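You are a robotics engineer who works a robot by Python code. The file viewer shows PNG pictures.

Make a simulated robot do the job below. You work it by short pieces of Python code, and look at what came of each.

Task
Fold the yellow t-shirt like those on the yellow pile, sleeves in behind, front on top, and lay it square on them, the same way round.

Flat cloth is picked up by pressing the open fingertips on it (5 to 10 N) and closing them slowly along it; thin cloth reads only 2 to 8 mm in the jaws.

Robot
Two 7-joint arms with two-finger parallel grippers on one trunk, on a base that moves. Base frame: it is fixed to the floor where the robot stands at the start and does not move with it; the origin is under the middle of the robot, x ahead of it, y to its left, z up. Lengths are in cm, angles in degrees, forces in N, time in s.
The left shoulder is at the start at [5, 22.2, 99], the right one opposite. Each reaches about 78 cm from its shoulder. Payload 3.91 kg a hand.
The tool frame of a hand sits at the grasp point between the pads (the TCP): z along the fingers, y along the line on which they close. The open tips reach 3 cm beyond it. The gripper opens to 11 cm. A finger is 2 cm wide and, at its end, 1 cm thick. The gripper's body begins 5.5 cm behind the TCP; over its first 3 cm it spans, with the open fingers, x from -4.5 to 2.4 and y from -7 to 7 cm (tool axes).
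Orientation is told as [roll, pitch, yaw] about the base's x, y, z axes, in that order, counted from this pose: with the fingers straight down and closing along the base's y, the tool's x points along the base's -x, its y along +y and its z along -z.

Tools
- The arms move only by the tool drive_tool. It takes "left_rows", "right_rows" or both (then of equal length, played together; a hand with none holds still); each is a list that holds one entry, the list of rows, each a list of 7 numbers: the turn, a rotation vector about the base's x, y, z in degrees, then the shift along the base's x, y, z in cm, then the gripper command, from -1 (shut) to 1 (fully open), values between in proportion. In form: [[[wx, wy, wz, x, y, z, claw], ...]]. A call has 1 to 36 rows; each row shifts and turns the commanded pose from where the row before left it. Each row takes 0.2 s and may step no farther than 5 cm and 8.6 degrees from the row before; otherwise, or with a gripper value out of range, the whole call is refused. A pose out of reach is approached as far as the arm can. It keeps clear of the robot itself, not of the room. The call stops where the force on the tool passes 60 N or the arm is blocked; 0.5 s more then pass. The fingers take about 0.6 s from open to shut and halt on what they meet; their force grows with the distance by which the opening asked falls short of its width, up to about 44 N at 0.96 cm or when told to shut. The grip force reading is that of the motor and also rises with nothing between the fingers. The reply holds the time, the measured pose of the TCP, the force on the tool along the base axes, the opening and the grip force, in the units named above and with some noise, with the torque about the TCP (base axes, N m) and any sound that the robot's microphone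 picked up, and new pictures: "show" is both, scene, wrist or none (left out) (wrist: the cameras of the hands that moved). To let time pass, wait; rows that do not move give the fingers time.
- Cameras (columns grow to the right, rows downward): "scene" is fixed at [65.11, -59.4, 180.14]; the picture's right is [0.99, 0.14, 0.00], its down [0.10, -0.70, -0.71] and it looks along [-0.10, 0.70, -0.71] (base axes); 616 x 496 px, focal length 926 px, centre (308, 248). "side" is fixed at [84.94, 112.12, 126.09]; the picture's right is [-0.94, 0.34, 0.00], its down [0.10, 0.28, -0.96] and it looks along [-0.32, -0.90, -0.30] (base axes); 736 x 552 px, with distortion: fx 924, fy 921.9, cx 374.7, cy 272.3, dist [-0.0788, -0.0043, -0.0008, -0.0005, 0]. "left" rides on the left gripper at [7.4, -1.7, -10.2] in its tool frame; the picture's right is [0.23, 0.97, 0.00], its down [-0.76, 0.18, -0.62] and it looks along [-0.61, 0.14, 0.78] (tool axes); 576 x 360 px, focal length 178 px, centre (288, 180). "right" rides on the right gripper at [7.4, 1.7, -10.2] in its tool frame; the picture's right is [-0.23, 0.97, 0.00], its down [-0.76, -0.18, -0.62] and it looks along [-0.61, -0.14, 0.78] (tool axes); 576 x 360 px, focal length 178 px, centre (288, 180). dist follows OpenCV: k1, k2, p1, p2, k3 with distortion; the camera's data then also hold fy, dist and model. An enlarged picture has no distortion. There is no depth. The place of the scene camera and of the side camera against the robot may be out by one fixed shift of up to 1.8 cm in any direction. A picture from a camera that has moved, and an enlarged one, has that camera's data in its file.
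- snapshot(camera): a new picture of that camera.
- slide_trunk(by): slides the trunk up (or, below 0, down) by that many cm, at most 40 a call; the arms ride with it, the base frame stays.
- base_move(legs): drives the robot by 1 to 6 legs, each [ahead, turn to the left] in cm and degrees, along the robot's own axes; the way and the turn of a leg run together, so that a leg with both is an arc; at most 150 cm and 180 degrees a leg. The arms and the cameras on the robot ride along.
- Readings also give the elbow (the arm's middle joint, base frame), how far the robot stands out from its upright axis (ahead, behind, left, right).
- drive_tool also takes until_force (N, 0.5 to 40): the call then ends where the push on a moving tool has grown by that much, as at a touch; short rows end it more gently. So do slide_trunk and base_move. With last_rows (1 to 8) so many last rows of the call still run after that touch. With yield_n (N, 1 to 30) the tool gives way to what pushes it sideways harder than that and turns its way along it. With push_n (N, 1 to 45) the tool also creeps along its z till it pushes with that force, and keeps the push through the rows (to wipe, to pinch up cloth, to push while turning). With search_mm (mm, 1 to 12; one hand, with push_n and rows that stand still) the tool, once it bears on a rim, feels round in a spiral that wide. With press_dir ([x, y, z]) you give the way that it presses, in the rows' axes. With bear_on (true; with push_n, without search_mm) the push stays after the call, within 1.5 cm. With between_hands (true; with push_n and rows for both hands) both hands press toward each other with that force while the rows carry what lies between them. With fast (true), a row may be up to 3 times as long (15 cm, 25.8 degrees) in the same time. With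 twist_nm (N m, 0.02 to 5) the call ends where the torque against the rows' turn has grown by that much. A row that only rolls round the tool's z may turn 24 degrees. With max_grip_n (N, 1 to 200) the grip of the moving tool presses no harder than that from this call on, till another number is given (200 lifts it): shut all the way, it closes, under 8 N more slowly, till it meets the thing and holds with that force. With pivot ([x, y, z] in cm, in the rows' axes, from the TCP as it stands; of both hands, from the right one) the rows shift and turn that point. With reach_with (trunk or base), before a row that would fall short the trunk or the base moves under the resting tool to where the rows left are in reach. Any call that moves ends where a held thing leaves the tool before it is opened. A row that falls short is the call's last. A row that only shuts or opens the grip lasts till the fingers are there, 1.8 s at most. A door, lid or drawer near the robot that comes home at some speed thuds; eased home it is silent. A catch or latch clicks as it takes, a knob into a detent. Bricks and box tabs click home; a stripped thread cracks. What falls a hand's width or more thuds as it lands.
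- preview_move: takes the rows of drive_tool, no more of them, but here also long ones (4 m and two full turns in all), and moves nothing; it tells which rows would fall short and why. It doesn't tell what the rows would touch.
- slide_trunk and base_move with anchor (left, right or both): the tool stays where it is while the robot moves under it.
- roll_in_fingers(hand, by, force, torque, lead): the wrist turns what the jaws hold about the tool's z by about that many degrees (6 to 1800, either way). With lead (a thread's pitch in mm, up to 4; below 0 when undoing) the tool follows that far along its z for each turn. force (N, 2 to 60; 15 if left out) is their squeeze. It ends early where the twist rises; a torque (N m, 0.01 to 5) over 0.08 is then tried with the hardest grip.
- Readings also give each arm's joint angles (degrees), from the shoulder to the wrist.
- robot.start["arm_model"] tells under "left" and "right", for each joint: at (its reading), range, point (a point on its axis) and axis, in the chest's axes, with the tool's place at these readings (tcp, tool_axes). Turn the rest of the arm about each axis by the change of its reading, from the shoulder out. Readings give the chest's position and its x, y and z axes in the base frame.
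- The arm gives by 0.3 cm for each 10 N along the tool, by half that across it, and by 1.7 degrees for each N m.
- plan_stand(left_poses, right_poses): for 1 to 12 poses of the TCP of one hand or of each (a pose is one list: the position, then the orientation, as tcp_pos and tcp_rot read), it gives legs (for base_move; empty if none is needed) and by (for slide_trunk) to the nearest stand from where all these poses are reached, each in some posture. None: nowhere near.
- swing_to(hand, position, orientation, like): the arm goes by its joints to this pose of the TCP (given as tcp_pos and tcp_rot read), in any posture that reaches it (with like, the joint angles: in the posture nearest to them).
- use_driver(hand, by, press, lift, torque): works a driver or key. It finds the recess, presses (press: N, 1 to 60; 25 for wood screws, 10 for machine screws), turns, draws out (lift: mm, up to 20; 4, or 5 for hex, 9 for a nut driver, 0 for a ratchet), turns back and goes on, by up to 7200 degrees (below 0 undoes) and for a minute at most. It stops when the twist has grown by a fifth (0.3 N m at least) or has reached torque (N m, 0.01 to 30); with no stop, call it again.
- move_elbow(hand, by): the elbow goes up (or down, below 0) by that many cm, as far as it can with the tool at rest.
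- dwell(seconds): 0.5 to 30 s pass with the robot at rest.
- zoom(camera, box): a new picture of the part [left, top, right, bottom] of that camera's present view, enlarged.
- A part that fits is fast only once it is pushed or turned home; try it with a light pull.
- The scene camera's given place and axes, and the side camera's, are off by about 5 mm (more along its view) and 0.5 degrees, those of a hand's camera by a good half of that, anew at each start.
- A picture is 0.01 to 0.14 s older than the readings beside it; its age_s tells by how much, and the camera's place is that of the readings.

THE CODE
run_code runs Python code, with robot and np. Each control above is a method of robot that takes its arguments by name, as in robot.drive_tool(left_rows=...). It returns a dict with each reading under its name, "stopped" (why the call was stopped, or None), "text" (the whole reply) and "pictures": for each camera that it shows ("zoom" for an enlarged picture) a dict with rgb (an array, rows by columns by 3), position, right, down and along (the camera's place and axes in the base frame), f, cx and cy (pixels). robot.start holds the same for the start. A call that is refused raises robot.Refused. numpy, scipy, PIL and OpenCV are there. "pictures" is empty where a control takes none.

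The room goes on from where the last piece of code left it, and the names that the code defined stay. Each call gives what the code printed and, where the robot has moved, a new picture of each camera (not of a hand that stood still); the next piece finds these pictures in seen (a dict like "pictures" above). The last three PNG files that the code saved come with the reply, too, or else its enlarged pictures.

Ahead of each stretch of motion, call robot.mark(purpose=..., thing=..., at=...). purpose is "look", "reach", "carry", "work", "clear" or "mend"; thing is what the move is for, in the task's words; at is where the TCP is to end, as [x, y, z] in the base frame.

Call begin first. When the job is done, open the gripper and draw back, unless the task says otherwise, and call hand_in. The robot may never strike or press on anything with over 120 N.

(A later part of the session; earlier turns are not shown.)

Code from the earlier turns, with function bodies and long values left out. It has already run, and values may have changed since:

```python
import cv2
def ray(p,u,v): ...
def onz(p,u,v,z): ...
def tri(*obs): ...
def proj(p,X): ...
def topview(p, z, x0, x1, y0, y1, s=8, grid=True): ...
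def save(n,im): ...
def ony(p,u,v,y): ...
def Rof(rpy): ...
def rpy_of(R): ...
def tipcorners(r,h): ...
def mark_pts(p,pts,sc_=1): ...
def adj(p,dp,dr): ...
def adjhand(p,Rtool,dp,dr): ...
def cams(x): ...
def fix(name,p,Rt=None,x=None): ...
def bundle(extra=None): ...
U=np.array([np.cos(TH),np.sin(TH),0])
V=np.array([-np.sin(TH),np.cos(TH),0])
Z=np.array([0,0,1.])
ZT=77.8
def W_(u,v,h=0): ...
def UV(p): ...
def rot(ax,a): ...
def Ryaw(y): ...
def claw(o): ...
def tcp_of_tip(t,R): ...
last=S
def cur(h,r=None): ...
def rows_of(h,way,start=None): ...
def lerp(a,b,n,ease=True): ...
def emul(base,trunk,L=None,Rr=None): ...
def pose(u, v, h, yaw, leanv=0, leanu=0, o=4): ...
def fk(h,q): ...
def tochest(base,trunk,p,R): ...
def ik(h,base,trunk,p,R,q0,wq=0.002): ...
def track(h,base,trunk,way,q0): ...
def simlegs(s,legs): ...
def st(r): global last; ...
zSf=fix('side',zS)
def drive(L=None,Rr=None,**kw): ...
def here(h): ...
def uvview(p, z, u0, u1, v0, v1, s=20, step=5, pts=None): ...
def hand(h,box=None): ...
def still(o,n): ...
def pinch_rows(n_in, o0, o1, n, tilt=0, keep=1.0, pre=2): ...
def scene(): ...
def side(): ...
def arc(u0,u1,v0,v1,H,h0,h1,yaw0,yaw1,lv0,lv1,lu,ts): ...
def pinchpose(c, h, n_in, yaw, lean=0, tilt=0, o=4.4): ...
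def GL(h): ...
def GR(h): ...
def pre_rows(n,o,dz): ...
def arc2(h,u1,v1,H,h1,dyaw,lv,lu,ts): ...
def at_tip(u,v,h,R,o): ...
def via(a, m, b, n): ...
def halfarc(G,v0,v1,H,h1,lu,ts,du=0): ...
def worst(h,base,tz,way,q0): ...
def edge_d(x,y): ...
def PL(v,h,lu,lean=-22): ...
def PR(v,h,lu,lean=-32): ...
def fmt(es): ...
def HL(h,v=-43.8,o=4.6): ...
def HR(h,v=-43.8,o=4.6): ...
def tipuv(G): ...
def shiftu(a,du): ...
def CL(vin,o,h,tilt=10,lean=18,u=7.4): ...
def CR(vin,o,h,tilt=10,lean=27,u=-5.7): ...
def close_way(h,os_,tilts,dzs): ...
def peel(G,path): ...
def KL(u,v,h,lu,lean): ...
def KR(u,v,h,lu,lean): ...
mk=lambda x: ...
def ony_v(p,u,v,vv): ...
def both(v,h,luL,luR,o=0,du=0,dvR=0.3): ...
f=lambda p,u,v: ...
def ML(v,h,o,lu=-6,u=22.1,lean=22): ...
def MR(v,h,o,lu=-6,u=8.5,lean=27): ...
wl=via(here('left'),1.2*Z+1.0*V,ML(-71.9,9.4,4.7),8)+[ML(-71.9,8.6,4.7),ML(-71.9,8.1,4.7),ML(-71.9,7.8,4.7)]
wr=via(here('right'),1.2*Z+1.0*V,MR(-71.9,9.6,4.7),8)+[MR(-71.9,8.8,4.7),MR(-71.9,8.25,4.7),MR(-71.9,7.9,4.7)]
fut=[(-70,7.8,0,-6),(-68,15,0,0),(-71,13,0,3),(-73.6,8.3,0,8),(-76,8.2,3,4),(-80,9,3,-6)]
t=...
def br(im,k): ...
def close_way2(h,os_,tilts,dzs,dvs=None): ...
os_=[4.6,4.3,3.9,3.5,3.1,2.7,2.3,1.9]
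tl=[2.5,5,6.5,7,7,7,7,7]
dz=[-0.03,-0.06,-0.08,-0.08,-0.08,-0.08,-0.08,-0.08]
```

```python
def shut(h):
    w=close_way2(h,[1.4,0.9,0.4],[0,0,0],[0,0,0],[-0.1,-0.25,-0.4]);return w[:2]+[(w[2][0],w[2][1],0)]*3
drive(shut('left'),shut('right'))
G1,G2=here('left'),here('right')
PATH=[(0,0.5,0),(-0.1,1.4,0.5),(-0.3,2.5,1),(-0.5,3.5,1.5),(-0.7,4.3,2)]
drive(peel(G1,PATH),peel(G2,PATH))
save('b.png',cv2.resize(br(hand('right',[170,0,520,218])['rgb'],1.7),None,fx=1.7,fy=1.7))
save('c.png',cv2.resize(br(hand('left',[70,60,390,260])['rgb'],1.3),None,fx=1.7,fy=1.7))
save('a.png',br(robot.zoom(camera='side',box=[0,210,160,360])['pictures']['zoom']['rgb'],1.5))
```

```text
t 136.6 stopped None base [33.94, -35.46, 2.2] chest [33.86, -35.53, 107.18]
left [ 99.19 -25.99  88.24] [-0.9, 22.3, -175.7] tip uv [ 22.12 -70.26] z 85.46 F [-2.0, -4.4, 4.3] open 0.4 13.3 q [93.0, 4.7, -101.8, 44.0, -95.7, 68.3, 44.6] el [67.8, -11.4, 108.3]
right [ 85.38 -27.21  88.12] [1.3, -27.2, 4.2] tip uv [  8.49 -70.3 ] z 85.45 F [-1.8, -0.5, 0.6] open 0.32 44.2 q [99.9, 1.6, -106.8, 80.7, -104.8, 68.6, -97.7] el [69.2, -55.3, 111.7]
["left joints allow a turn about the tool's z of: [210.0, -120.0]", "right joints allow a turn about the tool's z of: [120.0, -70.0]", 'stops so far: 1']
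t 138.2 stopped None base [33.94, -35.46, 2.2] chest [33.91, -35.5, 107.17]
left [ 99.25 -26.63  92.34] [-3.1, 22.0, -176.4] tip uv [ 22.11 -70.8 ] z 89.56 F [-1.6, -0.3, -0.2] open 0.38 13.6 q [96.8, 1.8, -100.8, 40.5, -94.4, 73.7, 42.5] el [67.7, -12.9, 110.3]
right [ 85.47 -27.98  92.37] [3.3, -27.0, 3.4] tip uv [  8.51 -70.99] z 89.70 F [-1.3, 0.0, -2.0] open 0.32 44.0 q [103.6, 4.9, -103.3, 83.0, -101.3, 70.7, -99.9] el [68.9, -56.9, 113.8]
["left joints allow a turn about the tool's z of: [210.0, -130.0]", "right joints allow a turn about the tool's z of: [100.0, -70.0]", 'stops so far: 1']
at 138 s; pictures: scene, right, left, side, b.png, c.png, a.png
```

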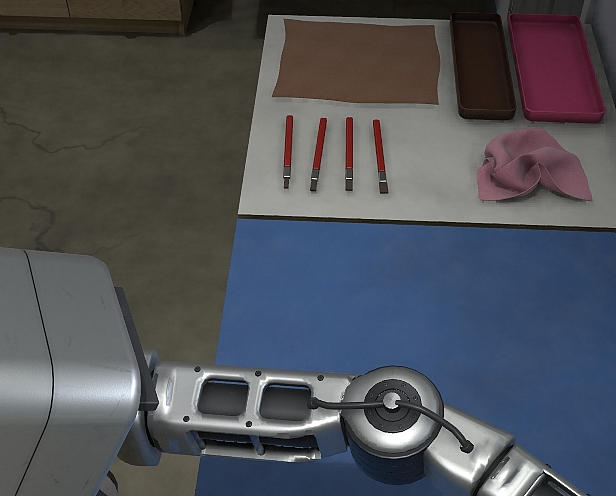

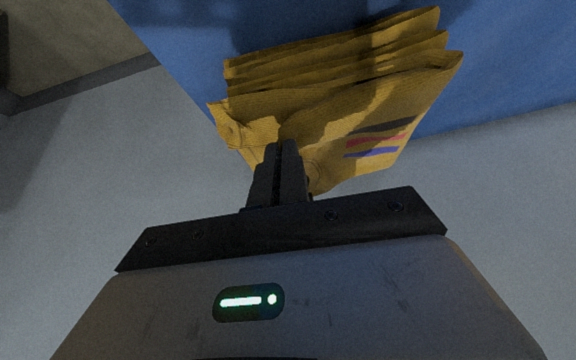

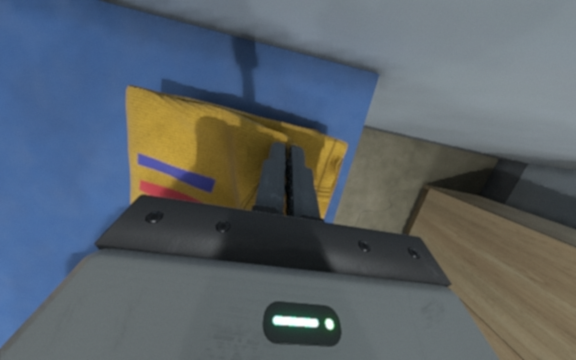

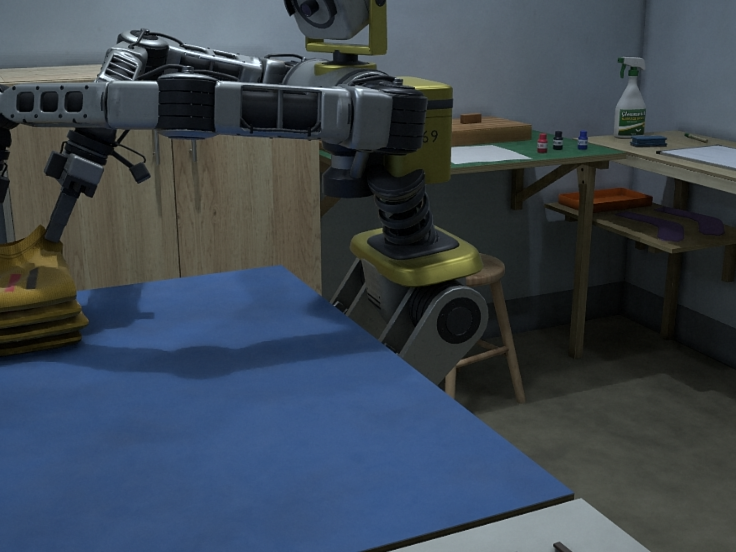

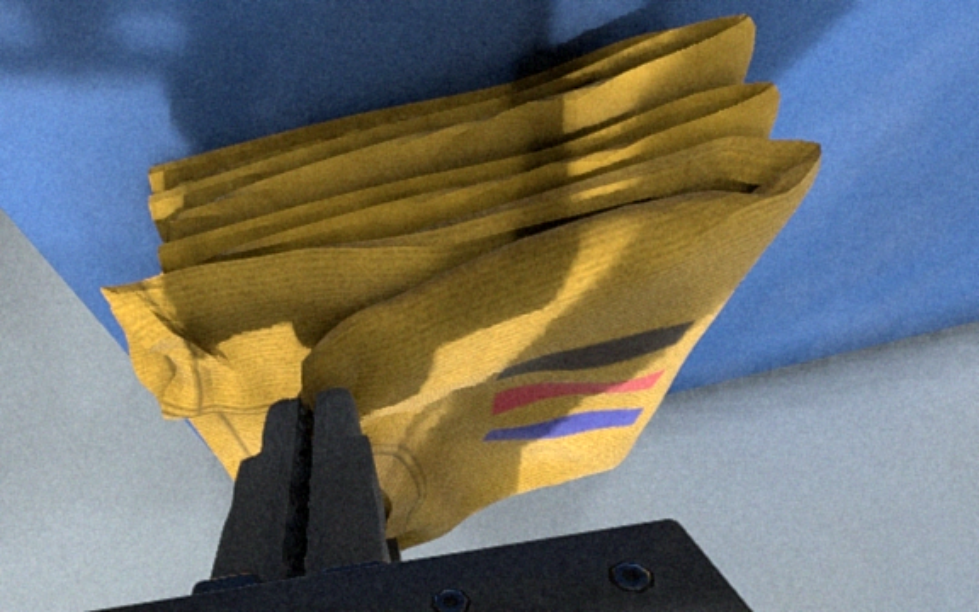

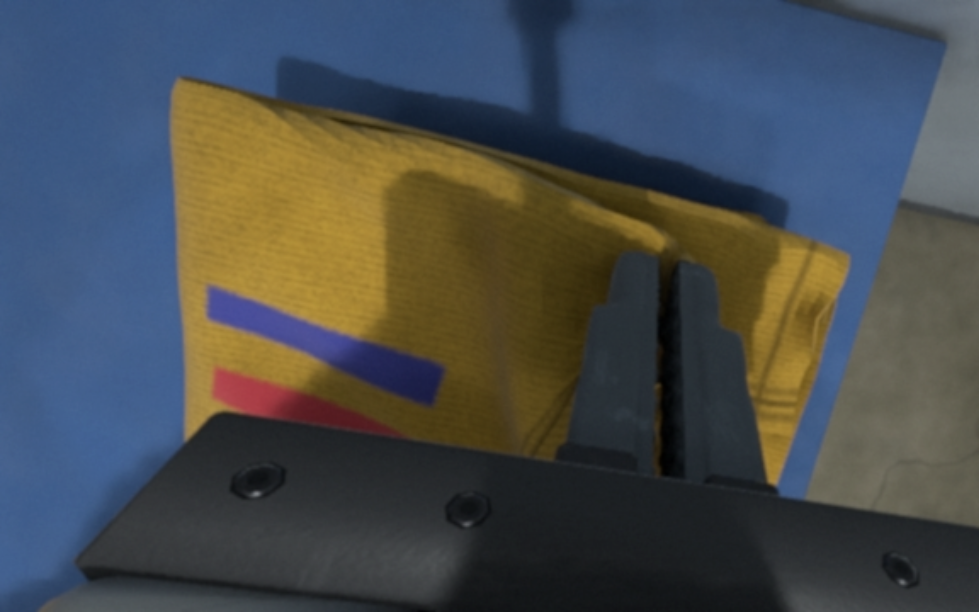

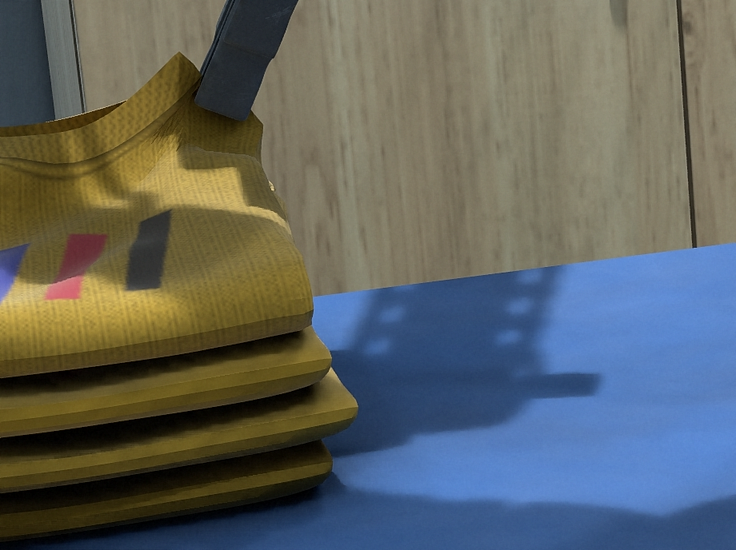

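```python
zR=hand('right',[170,0,520,218]);zL=hand('left',[70,60,390,260]);zS=fix('side',robot.zoom(camera='side',box=[0,210,160,360])['pictures']['zoom'])
f=lambda p,u,v:(p,u/1.7,v/1.7)
for n,o in [('near fold corner',[f(zR,821,146),(zS,313,316)]),('blue top near',[f(zR,490,427),f(zL,433,407)]),('blue top far',[f(zR,484,441),f(zL,446,368)]),('blue bottom far',[f(zR,634,425),f(zL,209,286)]),('far fold corner',[f(zR,617,468),f(zL,177,80)]),('near neck tip',[(zS,180,52),f(zR,300,400)])]:
    X,e=tri(*o);print(n,UV(X),'h %.2f'%(X[2]-ZT),np.round(e,2))
print('far hem',UV(onz(zL,850/1.7,256/1.7,ZT+7.4)),'near hem',UV(onz(zR,103/1.7,289/1.7,ZT+6.5)))
save('a.png',uvview(zL,ZT+7.6,10,29,-82,-51,24))
```

```text
near fold corner [  7.27 -55.47] h 7.60 [0.07 0.07]
blue top near [ 16.1  -64.31] h 9.07 [0.07 0.07]
blue top far [ 17.5  -64.49] h 8.93 [0.01 0.01]
blue bottom far [ 18.84 -57.25] h 9.23 [0.04 0.04]
far fold corner [ 24.6  -56.14] h 8.86 [0. 0.]
near neck tip [  8.66 -71.79] h 12.77 [1.66 1.66]
far hem [ 23.88 -77.41] near hem [  6.17 -76.9 ]
at 138 s; pictures: a.png
```

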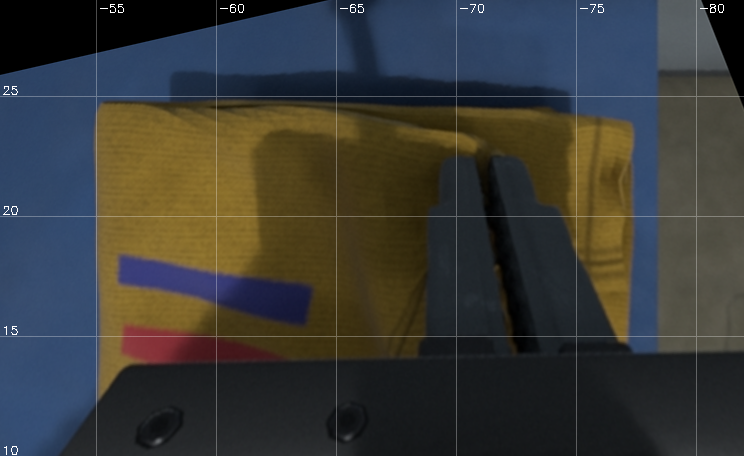

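```python
seq=[(-71.5,11.5,4,22.5,27.5),(-72.1,11.0,6,23,28),(-72.6,10.3,8,23.5,28.5),(-72.9,9.5,10,24.5,29),(-73.1,8.8,11,25,29.5),(-73.2,8.3,12,25,30)]
wl=[ML(v,h,0,lu,22.15,ll) for v,h,lu,ll,lr in seq];wr=[MR(v-0.1,h,0,lu*1.2,8.5,lr) for v,h,lu,ll,lr in seq]
rel=[(-73.6,8.3,12,1.4),(-74.1,8.3,11,2.3),(-74.7,8.3,10,2.8),(-75.5,8.25,8,2.8),(-76.4,8.2,6,2.8),(-77.3,8.2,3.5,2.8),(-78.2,8.3,1,2.8),(-79.1,8.8,-1.5,2.8),(-79.8,10.2,-3.5,3),(-80,12.3,-4.5,3.6),(-79.7,14.5,-4.5,4.6),(-79.2,16.5,-4.5,6)]
rl=[ML(v,h,o,lu,22.15,25) for v,h,lu,o in rel];rr=[MR(v-0.1,h+0.05,o,lu+2.4,8.5,30) for v,h,lu,o in rel]
t=robot.preview_move(left_rows=[rows_of('left',wl+rl)],right_rows=[rows_of('right',wr+rr)])['text'];print(t)
if t.startswith('every'):
    robot.mark(purpose='mend',thing='collar half of the yellow t-shirt, level with the hem',at=[float(x) for x in wl[-1][0]])
    drive(wl,wr)
    zR=hand('right',[170,0,520,218]);zL=hand('left',[40,50,390,268])
    save('b.png',cv2.resize(br(zR['rgb'],1.7),None,fx=1.7,fy=1.7))
    save('c.png',uvview(zL,ZT+8.2,10,29,-82,-51,24))
    save('a.png',br(robot.zoom(camera='side',box=[0,210,160,360])['pictures']['zoom']['rgb'],1.5))
```

```text
every row is in reach
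t 139.8 stopped None base [33.94, -35.46, 2.2] chest [33.91, -35.52, 107.18]
left [ 99.41 -29.44  88.74] [-13.2, 24.4, 179.2] tip uv [ 22.18 -73.18] z 86.08 F [-1.0, -0.1, 1.2] open 0.38 13.2 q [92.9, -8.7, -106.4, 31.0, -100.0, 73.2, 43.5] el [67.4, -18.3, 108.1]
right [ 85.54 -30.8   88.62] [16.6, -28.7, -3.7] tip uv [  8.47 -73.3 ] z 86.10 F [0.0, -0.5, -0.4] open 0.32 44.4 q [98.2, 16.2, -104.8, 94.3, -112.3, 58.3, -90.5] el [68.9, -62.8, 110.8]
["left joints allow a turn about the tool's z of: [210.0, -130.0]", "right joints allow a turn about the tool's z of: [90.0, -90.0]", 'stops so far: 1']
at 141 s; pictures: scene, right, left, side, b.png, c.png, a.png
```

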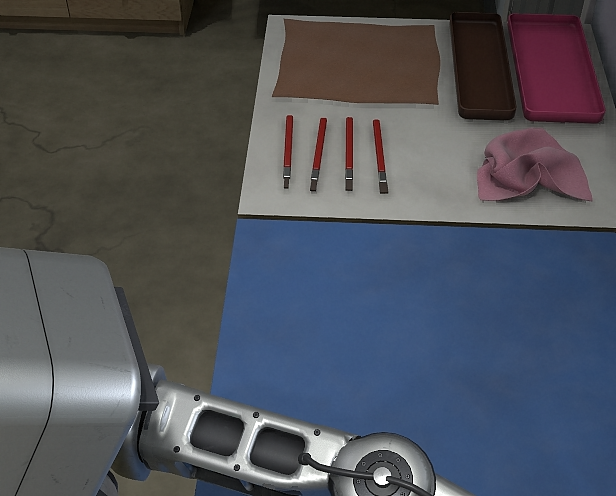

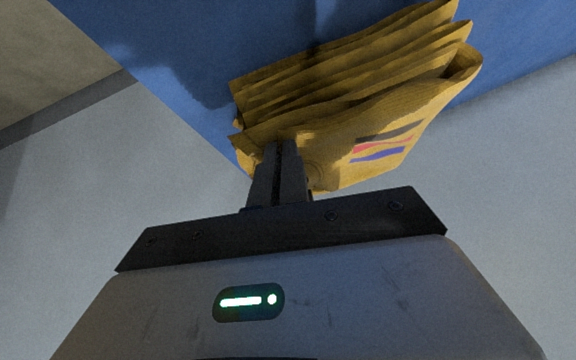

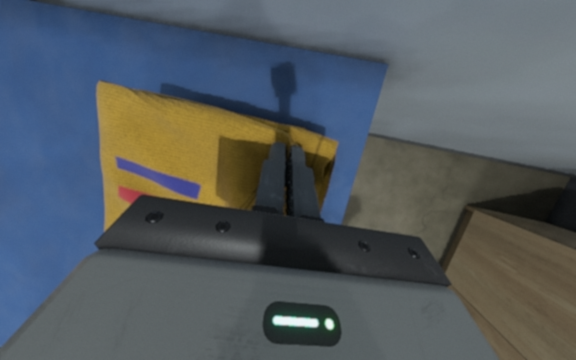

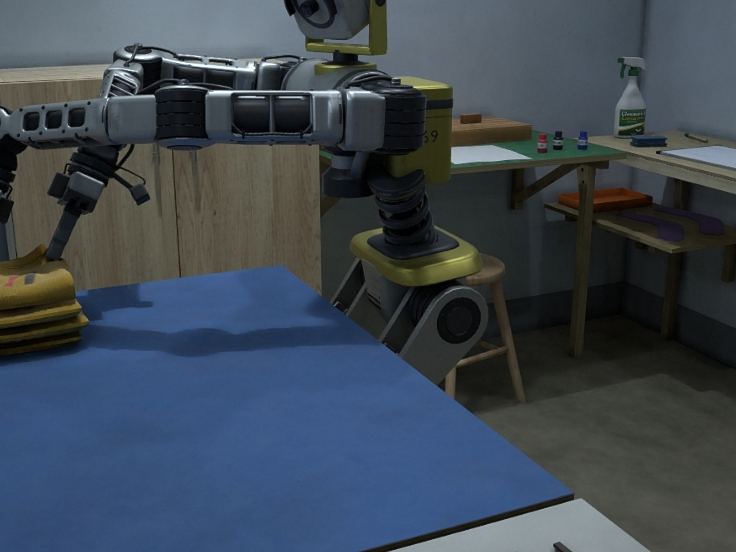

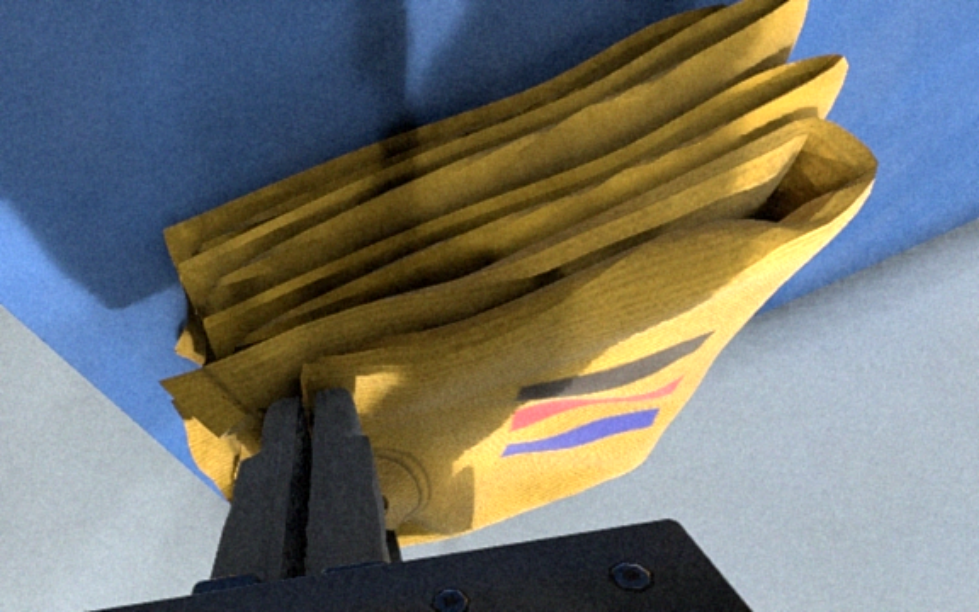

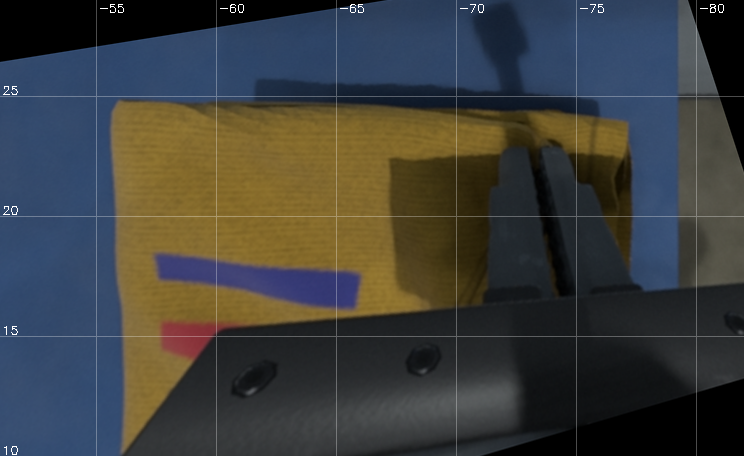

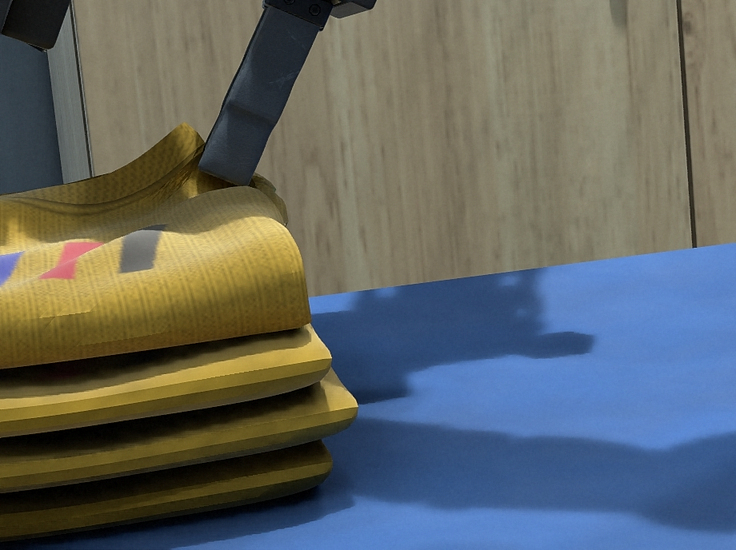

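```python
robot.mark(purpose='clear',thing='folded yellow t-shirt on the yellow pile',at=[float(x) for x in rl[-1][0]])
drive(rl,rr)
zA=hand('left',[20,50,320,260]);zB=hand('right',[260,0,560,187])
save('a.png',np.hstack([uvview(br_:=zA,ZT+8.2,2,29,-82,-51,20),uvview(zB,ZT+8.2,2,29,-82,-51,20)]))
save('b.png',cv2.resize(br(zB['rgb'],1.6),None,fx=1.7,fy=1.7))
save('c.png',br(robot.zoom(camera='side',box=[0,235,150,365])['pictures']['zoom']['rgb'],1.4))
```

```text
t 144.8 stopped None base [33.94, -35.46, 2.2] chest [33.93, -35.52, 107.28]
left [ 99.81 -34.66  97.01] [4.8, 25.2, -173.1] tip uv [ 22.16 -79.19] z 94.31 F [-0.9, -2.2, -1.0] open 5.99 0.0 q [99.0, -10.6, -96.3, 26.4, -92.2, 72.3, 42.0] el [66.9, -19.4, 111.6]
right [ 86.03 -36.03  96.94] [-2.3, -29.9, 5.9] tip uv [  8.52 -79.29] z 94.34 F [-0.7, -0.7, -0.9] open 6.03 0.1 q [110.8, 17.2, -104.3, 94.0, -100.4, 74.3, -103.8] el [67.3, -63.4, 117.1]
["left joints allow a turn about the tool's z of: [210.0, -130.0]", "right joints allow a turn about the tool's z of: [90.0, -70.0]", 'stops so far: 1']
at 145 s; pictures: scene, right, left, side, a.png, b.png, c.png
```

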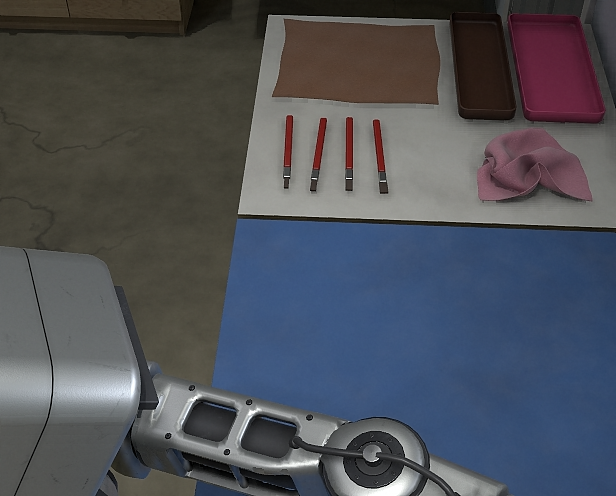

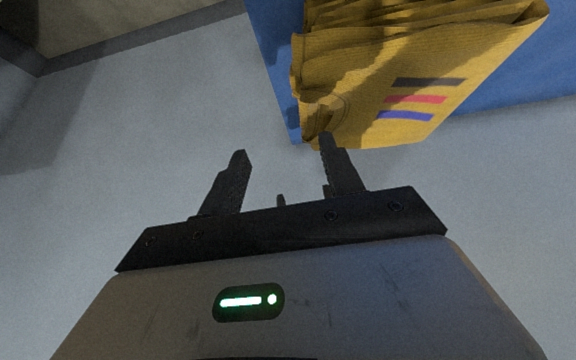

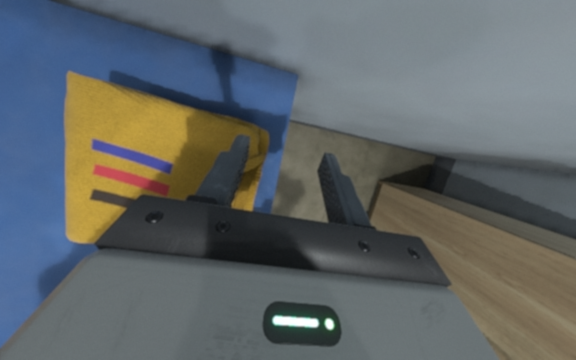

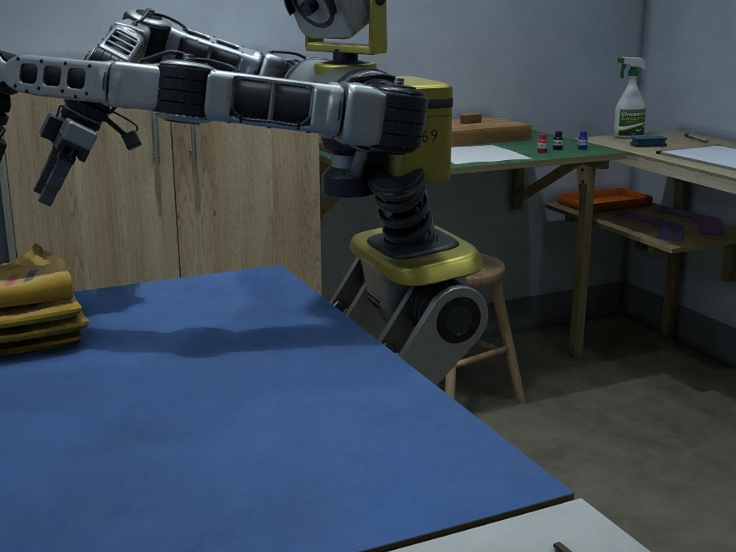

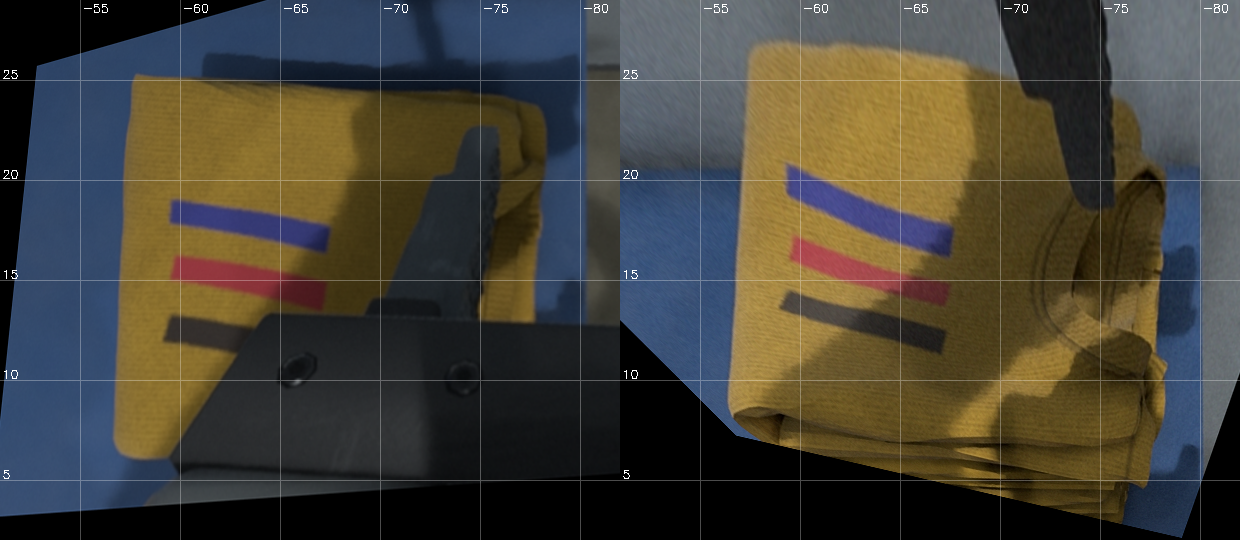

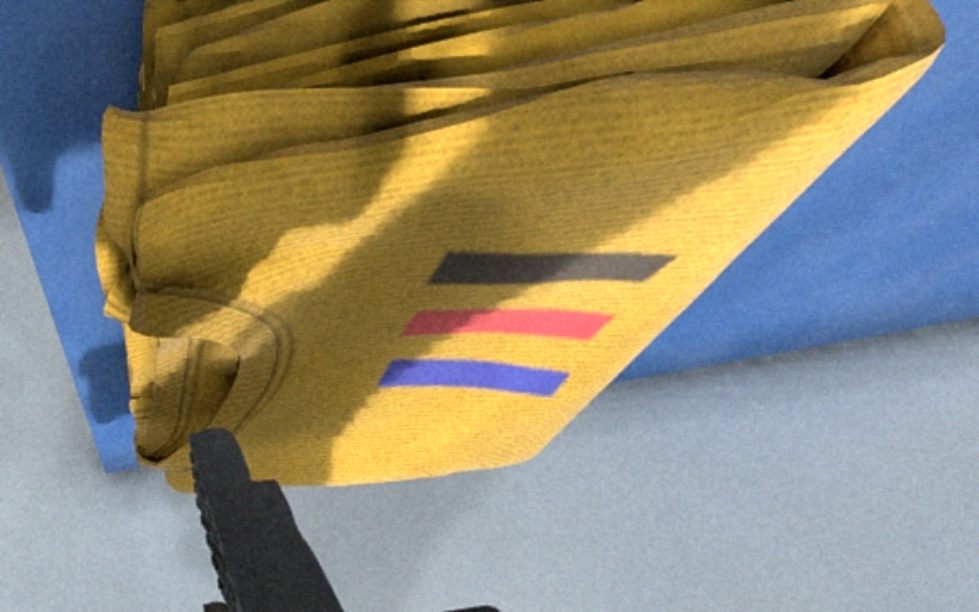

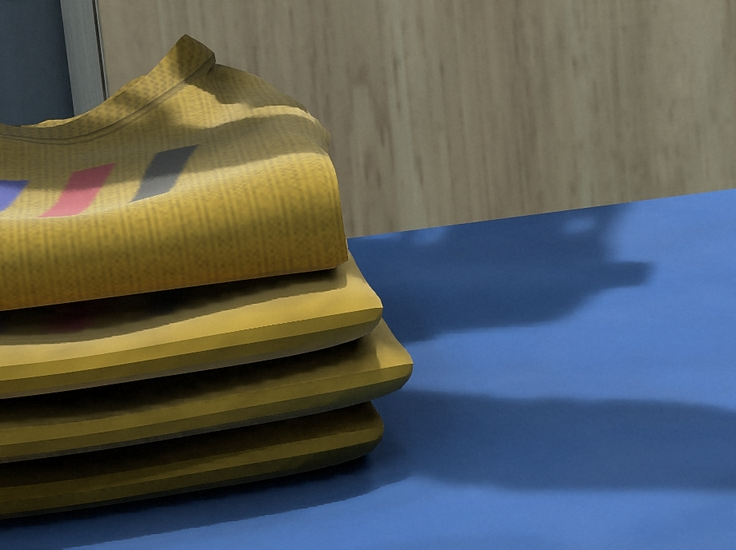

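```python
zS=fix('side',robot.zoom(camera='side',box=[0,235,150,365])['pictures']['zoom'])
f=lambda p,u,v:(p,u/1.7,v/1.7)
hl=hand('left')
for n,o in [('near neck tip',[f(zB,133,335),(zS,186,35)]),('near junction',[f(zB,136,293),(zS,215,62)]),('near fold mid',[f(zB,944,35),(zS,339,205)]),('near fold bottom',[f(zB,900,0),(zS,347,262)]),('grey bottom near',[f(zB,677,256),(zS,163,197)]),('grey top near',[f(zB,448,253),(zS,197,145)]),('blue bottom far',[f(zB,553,396),(hl,92,139)]),('blue top far',[f(zB,378,386),(hl,172,164)]),('far fold corner',[f(zB,530,461),(hl,68,72)]),('far hem corner',[f(zB,172,488),(hl,268,133)]),('near fold (left cam)',[f(zB,940,45),(hl,68,238)])]:
    X,e=tri(*o);print(n,UV(X),'h %.2f'%(X[2]-ZT),np.round(e,2))
print('near hem',UV(onz(zB,105/1.7,107/1.7,ZT+6.5)))
z2=robot.zoom(camera='side',box=[0,255,120,365])['pictures']['zoom']
zs0=zSf['rgb'];save('a.png',np.hstack([zs0,z2['rgb']]))
```

```text
near neck tip [ 10.3  -77.42] h 9.88 [0.03 0.03]
near junction [  9.49 -77.11] h 8.88 [0.12 0.12]
near fold mid [  7.5  -57.55] h 8.80 [0.02 0.02]
near fold bottom [  7.56 -57.33] h 6.95 [0.1 0.1]
grey bottom near [ 12.69 -59.88] h 9.07 [0.04 0.04]
grey top near [ 11.01 -67.23] h 8.58 [0. 0.]
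blue bottom far [ 19.17 -60.37] h 9.30 [0.03 0.03]
blue top far [ 17.66 -67.54] h 8.27 [0.06 0.06]
far fold corner [ 25.08 -58.5 ] h 9.13 [0.02 0.02]
far hem corner [ 23.51 -77.36] h 8.15 [0.62 0.62]
near fold (left cam) [  7.4  -57.82] h 9.22 [0.08 0.08]
near hem [  5.58 -77.23]
at 145 s; pictures: a.png
```

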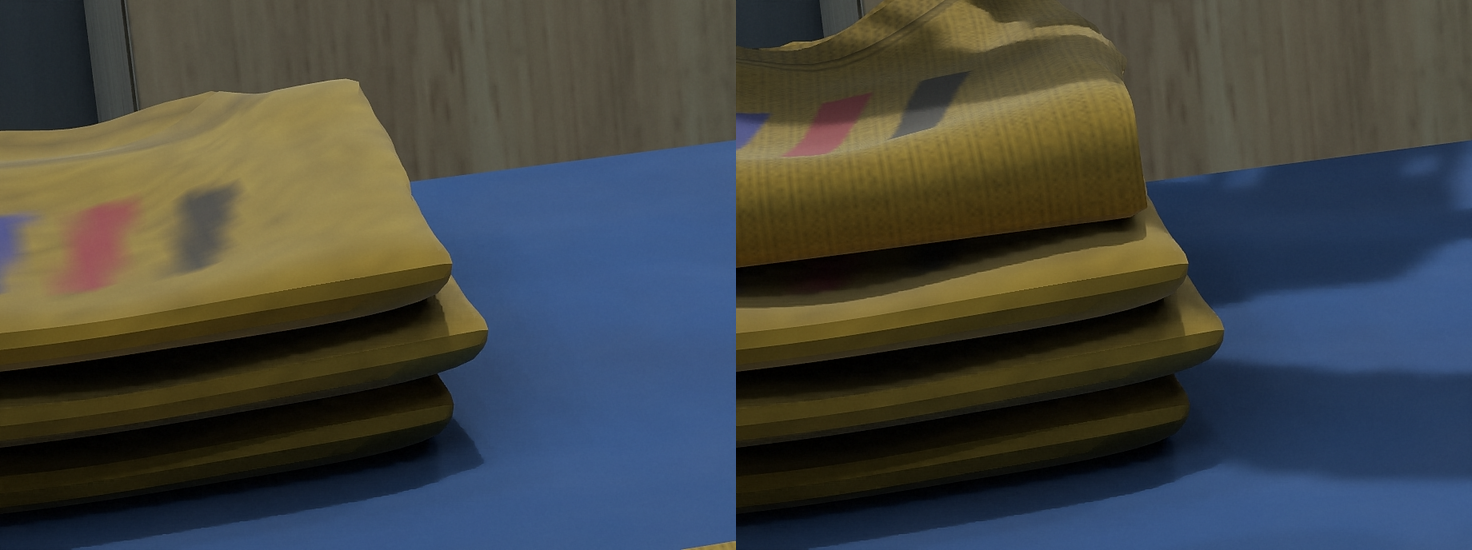

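```python
def NL(u,v,h,o=0): return ML(v,h,o,10,u,22)
def NR(u,v,h,o=0): return MR(v,h,o,15,u,28)
pL=np.array([23.0,-60.6]);pR=np.array([9.7,-59.9])
wl=via(here('left'),1.5*Z,NL(*pL,11),11)+[NL(*pL,h) for h in(10,9.2,8.6,8.2,8.05)]
wr=via(here('right'),1.5*Z,NR(*pR,11.1),11)+[NR(*pR,h) for h in(10.1,9.3,8.7,8.3,8.15)]
fl=[NL(*(pL+[-1,2.4]),8.05),NL(*(pL+[-1,2.4]),14)];fr=[NR(*(pR+[-1,1.7]),8.15),NR(*(pR+[-1,1.7]),14)]
t=robot.preview_move(left_rows=[rows_of('left',wl+fl)],right_rows=[rows_of('right',wr+fr)])['text'];print(t)
if t.startswith('every'):
    robot.mark(purpose='mend',thing='folded yellow t-shirt, to square it on the pile',at=[float(x) for x in fl[0][0]])
    drive(wl,wr)
    zL=hand('left',[200,80,520,280]);zR=hand('right',[60,30,400,240])
    hem0=uvview(zL,ZT+7.8,10,29,-82,-51,22)
    save('a.png',hem0);save('b.png',cv2.resize(br(zR['rgb'],1.6),None,fx=1.7,fy=1.7))
    sd_a=robot.zoom(camera='side',box=[0,235,150,365])['pictures']['zoom']['rgb'];save('c.png',br(sd_a,1.4))
```

```text
every row is in reach
t 148.2 stopped None base [33.94, -35.46, 2.2] chest [33.9, -35.51, 107.17]
left [ 99.28 -16.69  88.61] [-10.5, 21.6, -179.2] tip uv [ 22.97 -60.56] z 85.87 F [-2.7, -1.0, 0.7] open 0.0 33.9 q [95.7, 13.4, -106.9, 49.1, -97.1, 70.5, 39.6] el [67.1, -6.9, 109.5]
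right [ 85.77 -17.37  88.53] [17.0, -27.2, -3.0] tip uv [  9.75 -59.89] z 85.98 F [-0.7, -0.9, 0.0] open 0.0 34.3 q [95.2, -9.4, -102.6, 66.0, -105.5, 59.2, -95.7] el [68.5, -49.6, 109.4]
["left joints allow a turn about the tool's z of: [210.0, -130.0]", "right joints allow a turn about the tool's z of: [100.0, -70.0]", 'stops so far: 1']
at 148 s; pictures: scene, right, left, side, a.png, b.png, c.png
```

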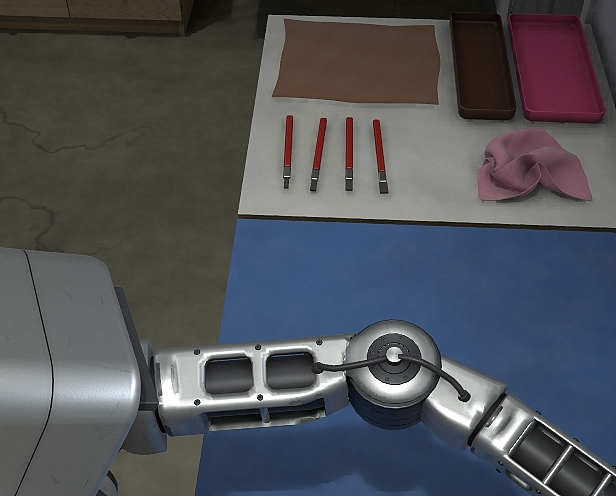

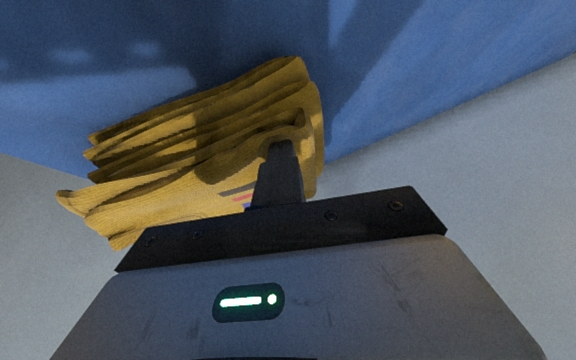

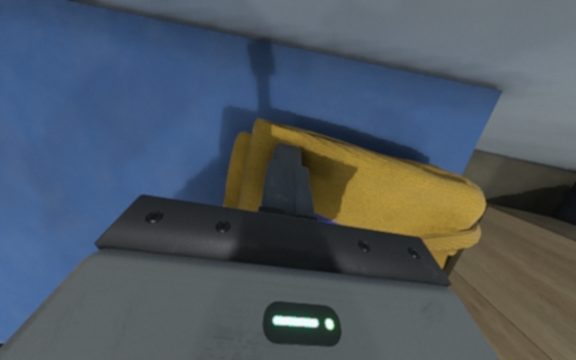

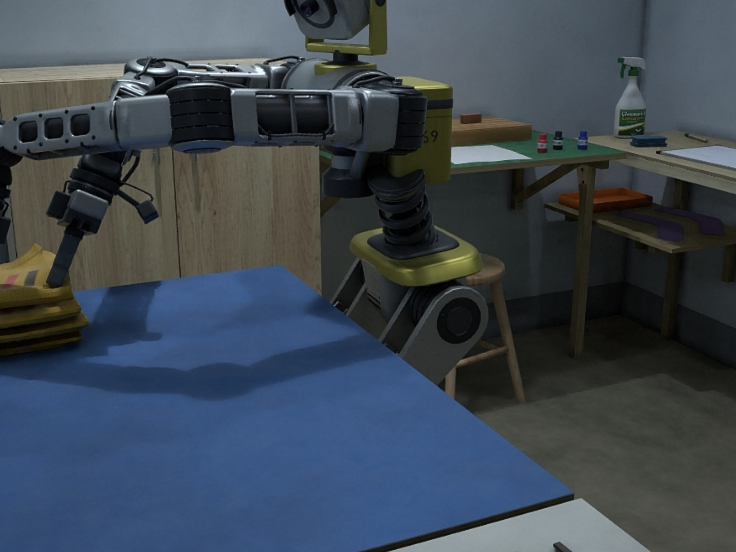

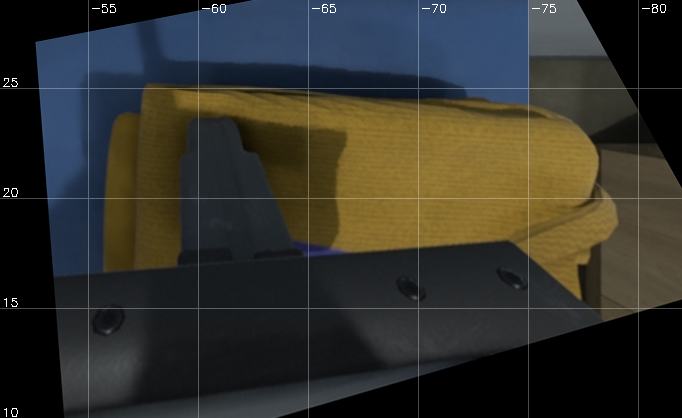

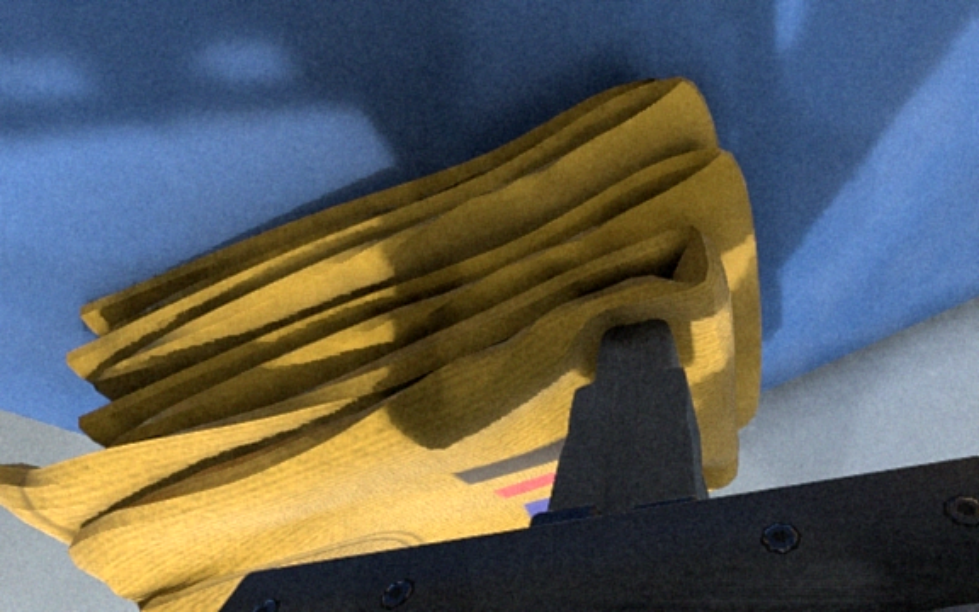

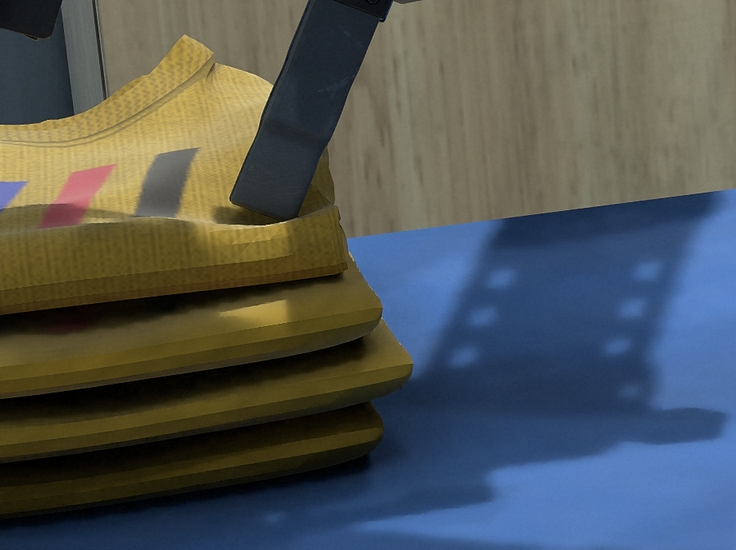

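```python
zR0=zR
wl=[NL(*(pL+np.array([-0.55,1.2])*t),8.0) for t in(0.2,0.45,0.7,0.9,1)];wr=[NR(*(pR+np.array([-0.55,0.95])*t),8.05) for t in(0.2,0.45,0.7,0.9,1)]
drive(wl,wr)
zL=hand('left',[200,80,520,280]);zR=hand('right',[30,30,370,240])
save('a.png',np.vstack([hem0,uvview(zL,ZT+7.8,10,29,-82,-51,22)]))
save('b.png',br(np.vstack([uvview(zR0,ZT+7,3,14,-82,-51,26),uvview(zR,ZT+7,3,14,-82,-51,26)]),1.5))
save('c.png',br(np.hstack([sd_a,robot.zoom(camera='side',box=[0,235,150,365])['pictures']['zoom']['rgb']]),1.4))
```

```text
t 149.7 stopped None base [33.94, -35.46, 2.2] chest [33.9, -35.52, 107.17]
left [ 98.71 -15.67  88.54] [-10.9, 21.6, -178.9] tip uv [ 22.49 -59.47] z 85.80 F [-0.9, -3.5, 2.4] open 0.0 34.0 q [96.2, 15.7, -107.4, 52.5, -97.8, 70.7, 41.1] el [66.8, -5.7, 109.7]
right [ 85.08 -16.52  88.42] [16.9, -27.2, -3.0] tip uv [  9.13 -58.99] z 85.87 F [-0.1, -0.8, 0.0] open 0.0 34.4 q [95.2, -10.9, -102.7, 65.5, -105.8, 59.6, -94.5] el [68.3, -48.8, 109.3]
["left joints allow a turn about the tool's z of: [210.0, -130.0]", "right joints allow a turn about the tool's z of: [110.0, -70.0]", 'stops so far: 1']
at 150 s; pictures: scene, right, left, side, a.png, b.png, c.png
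```

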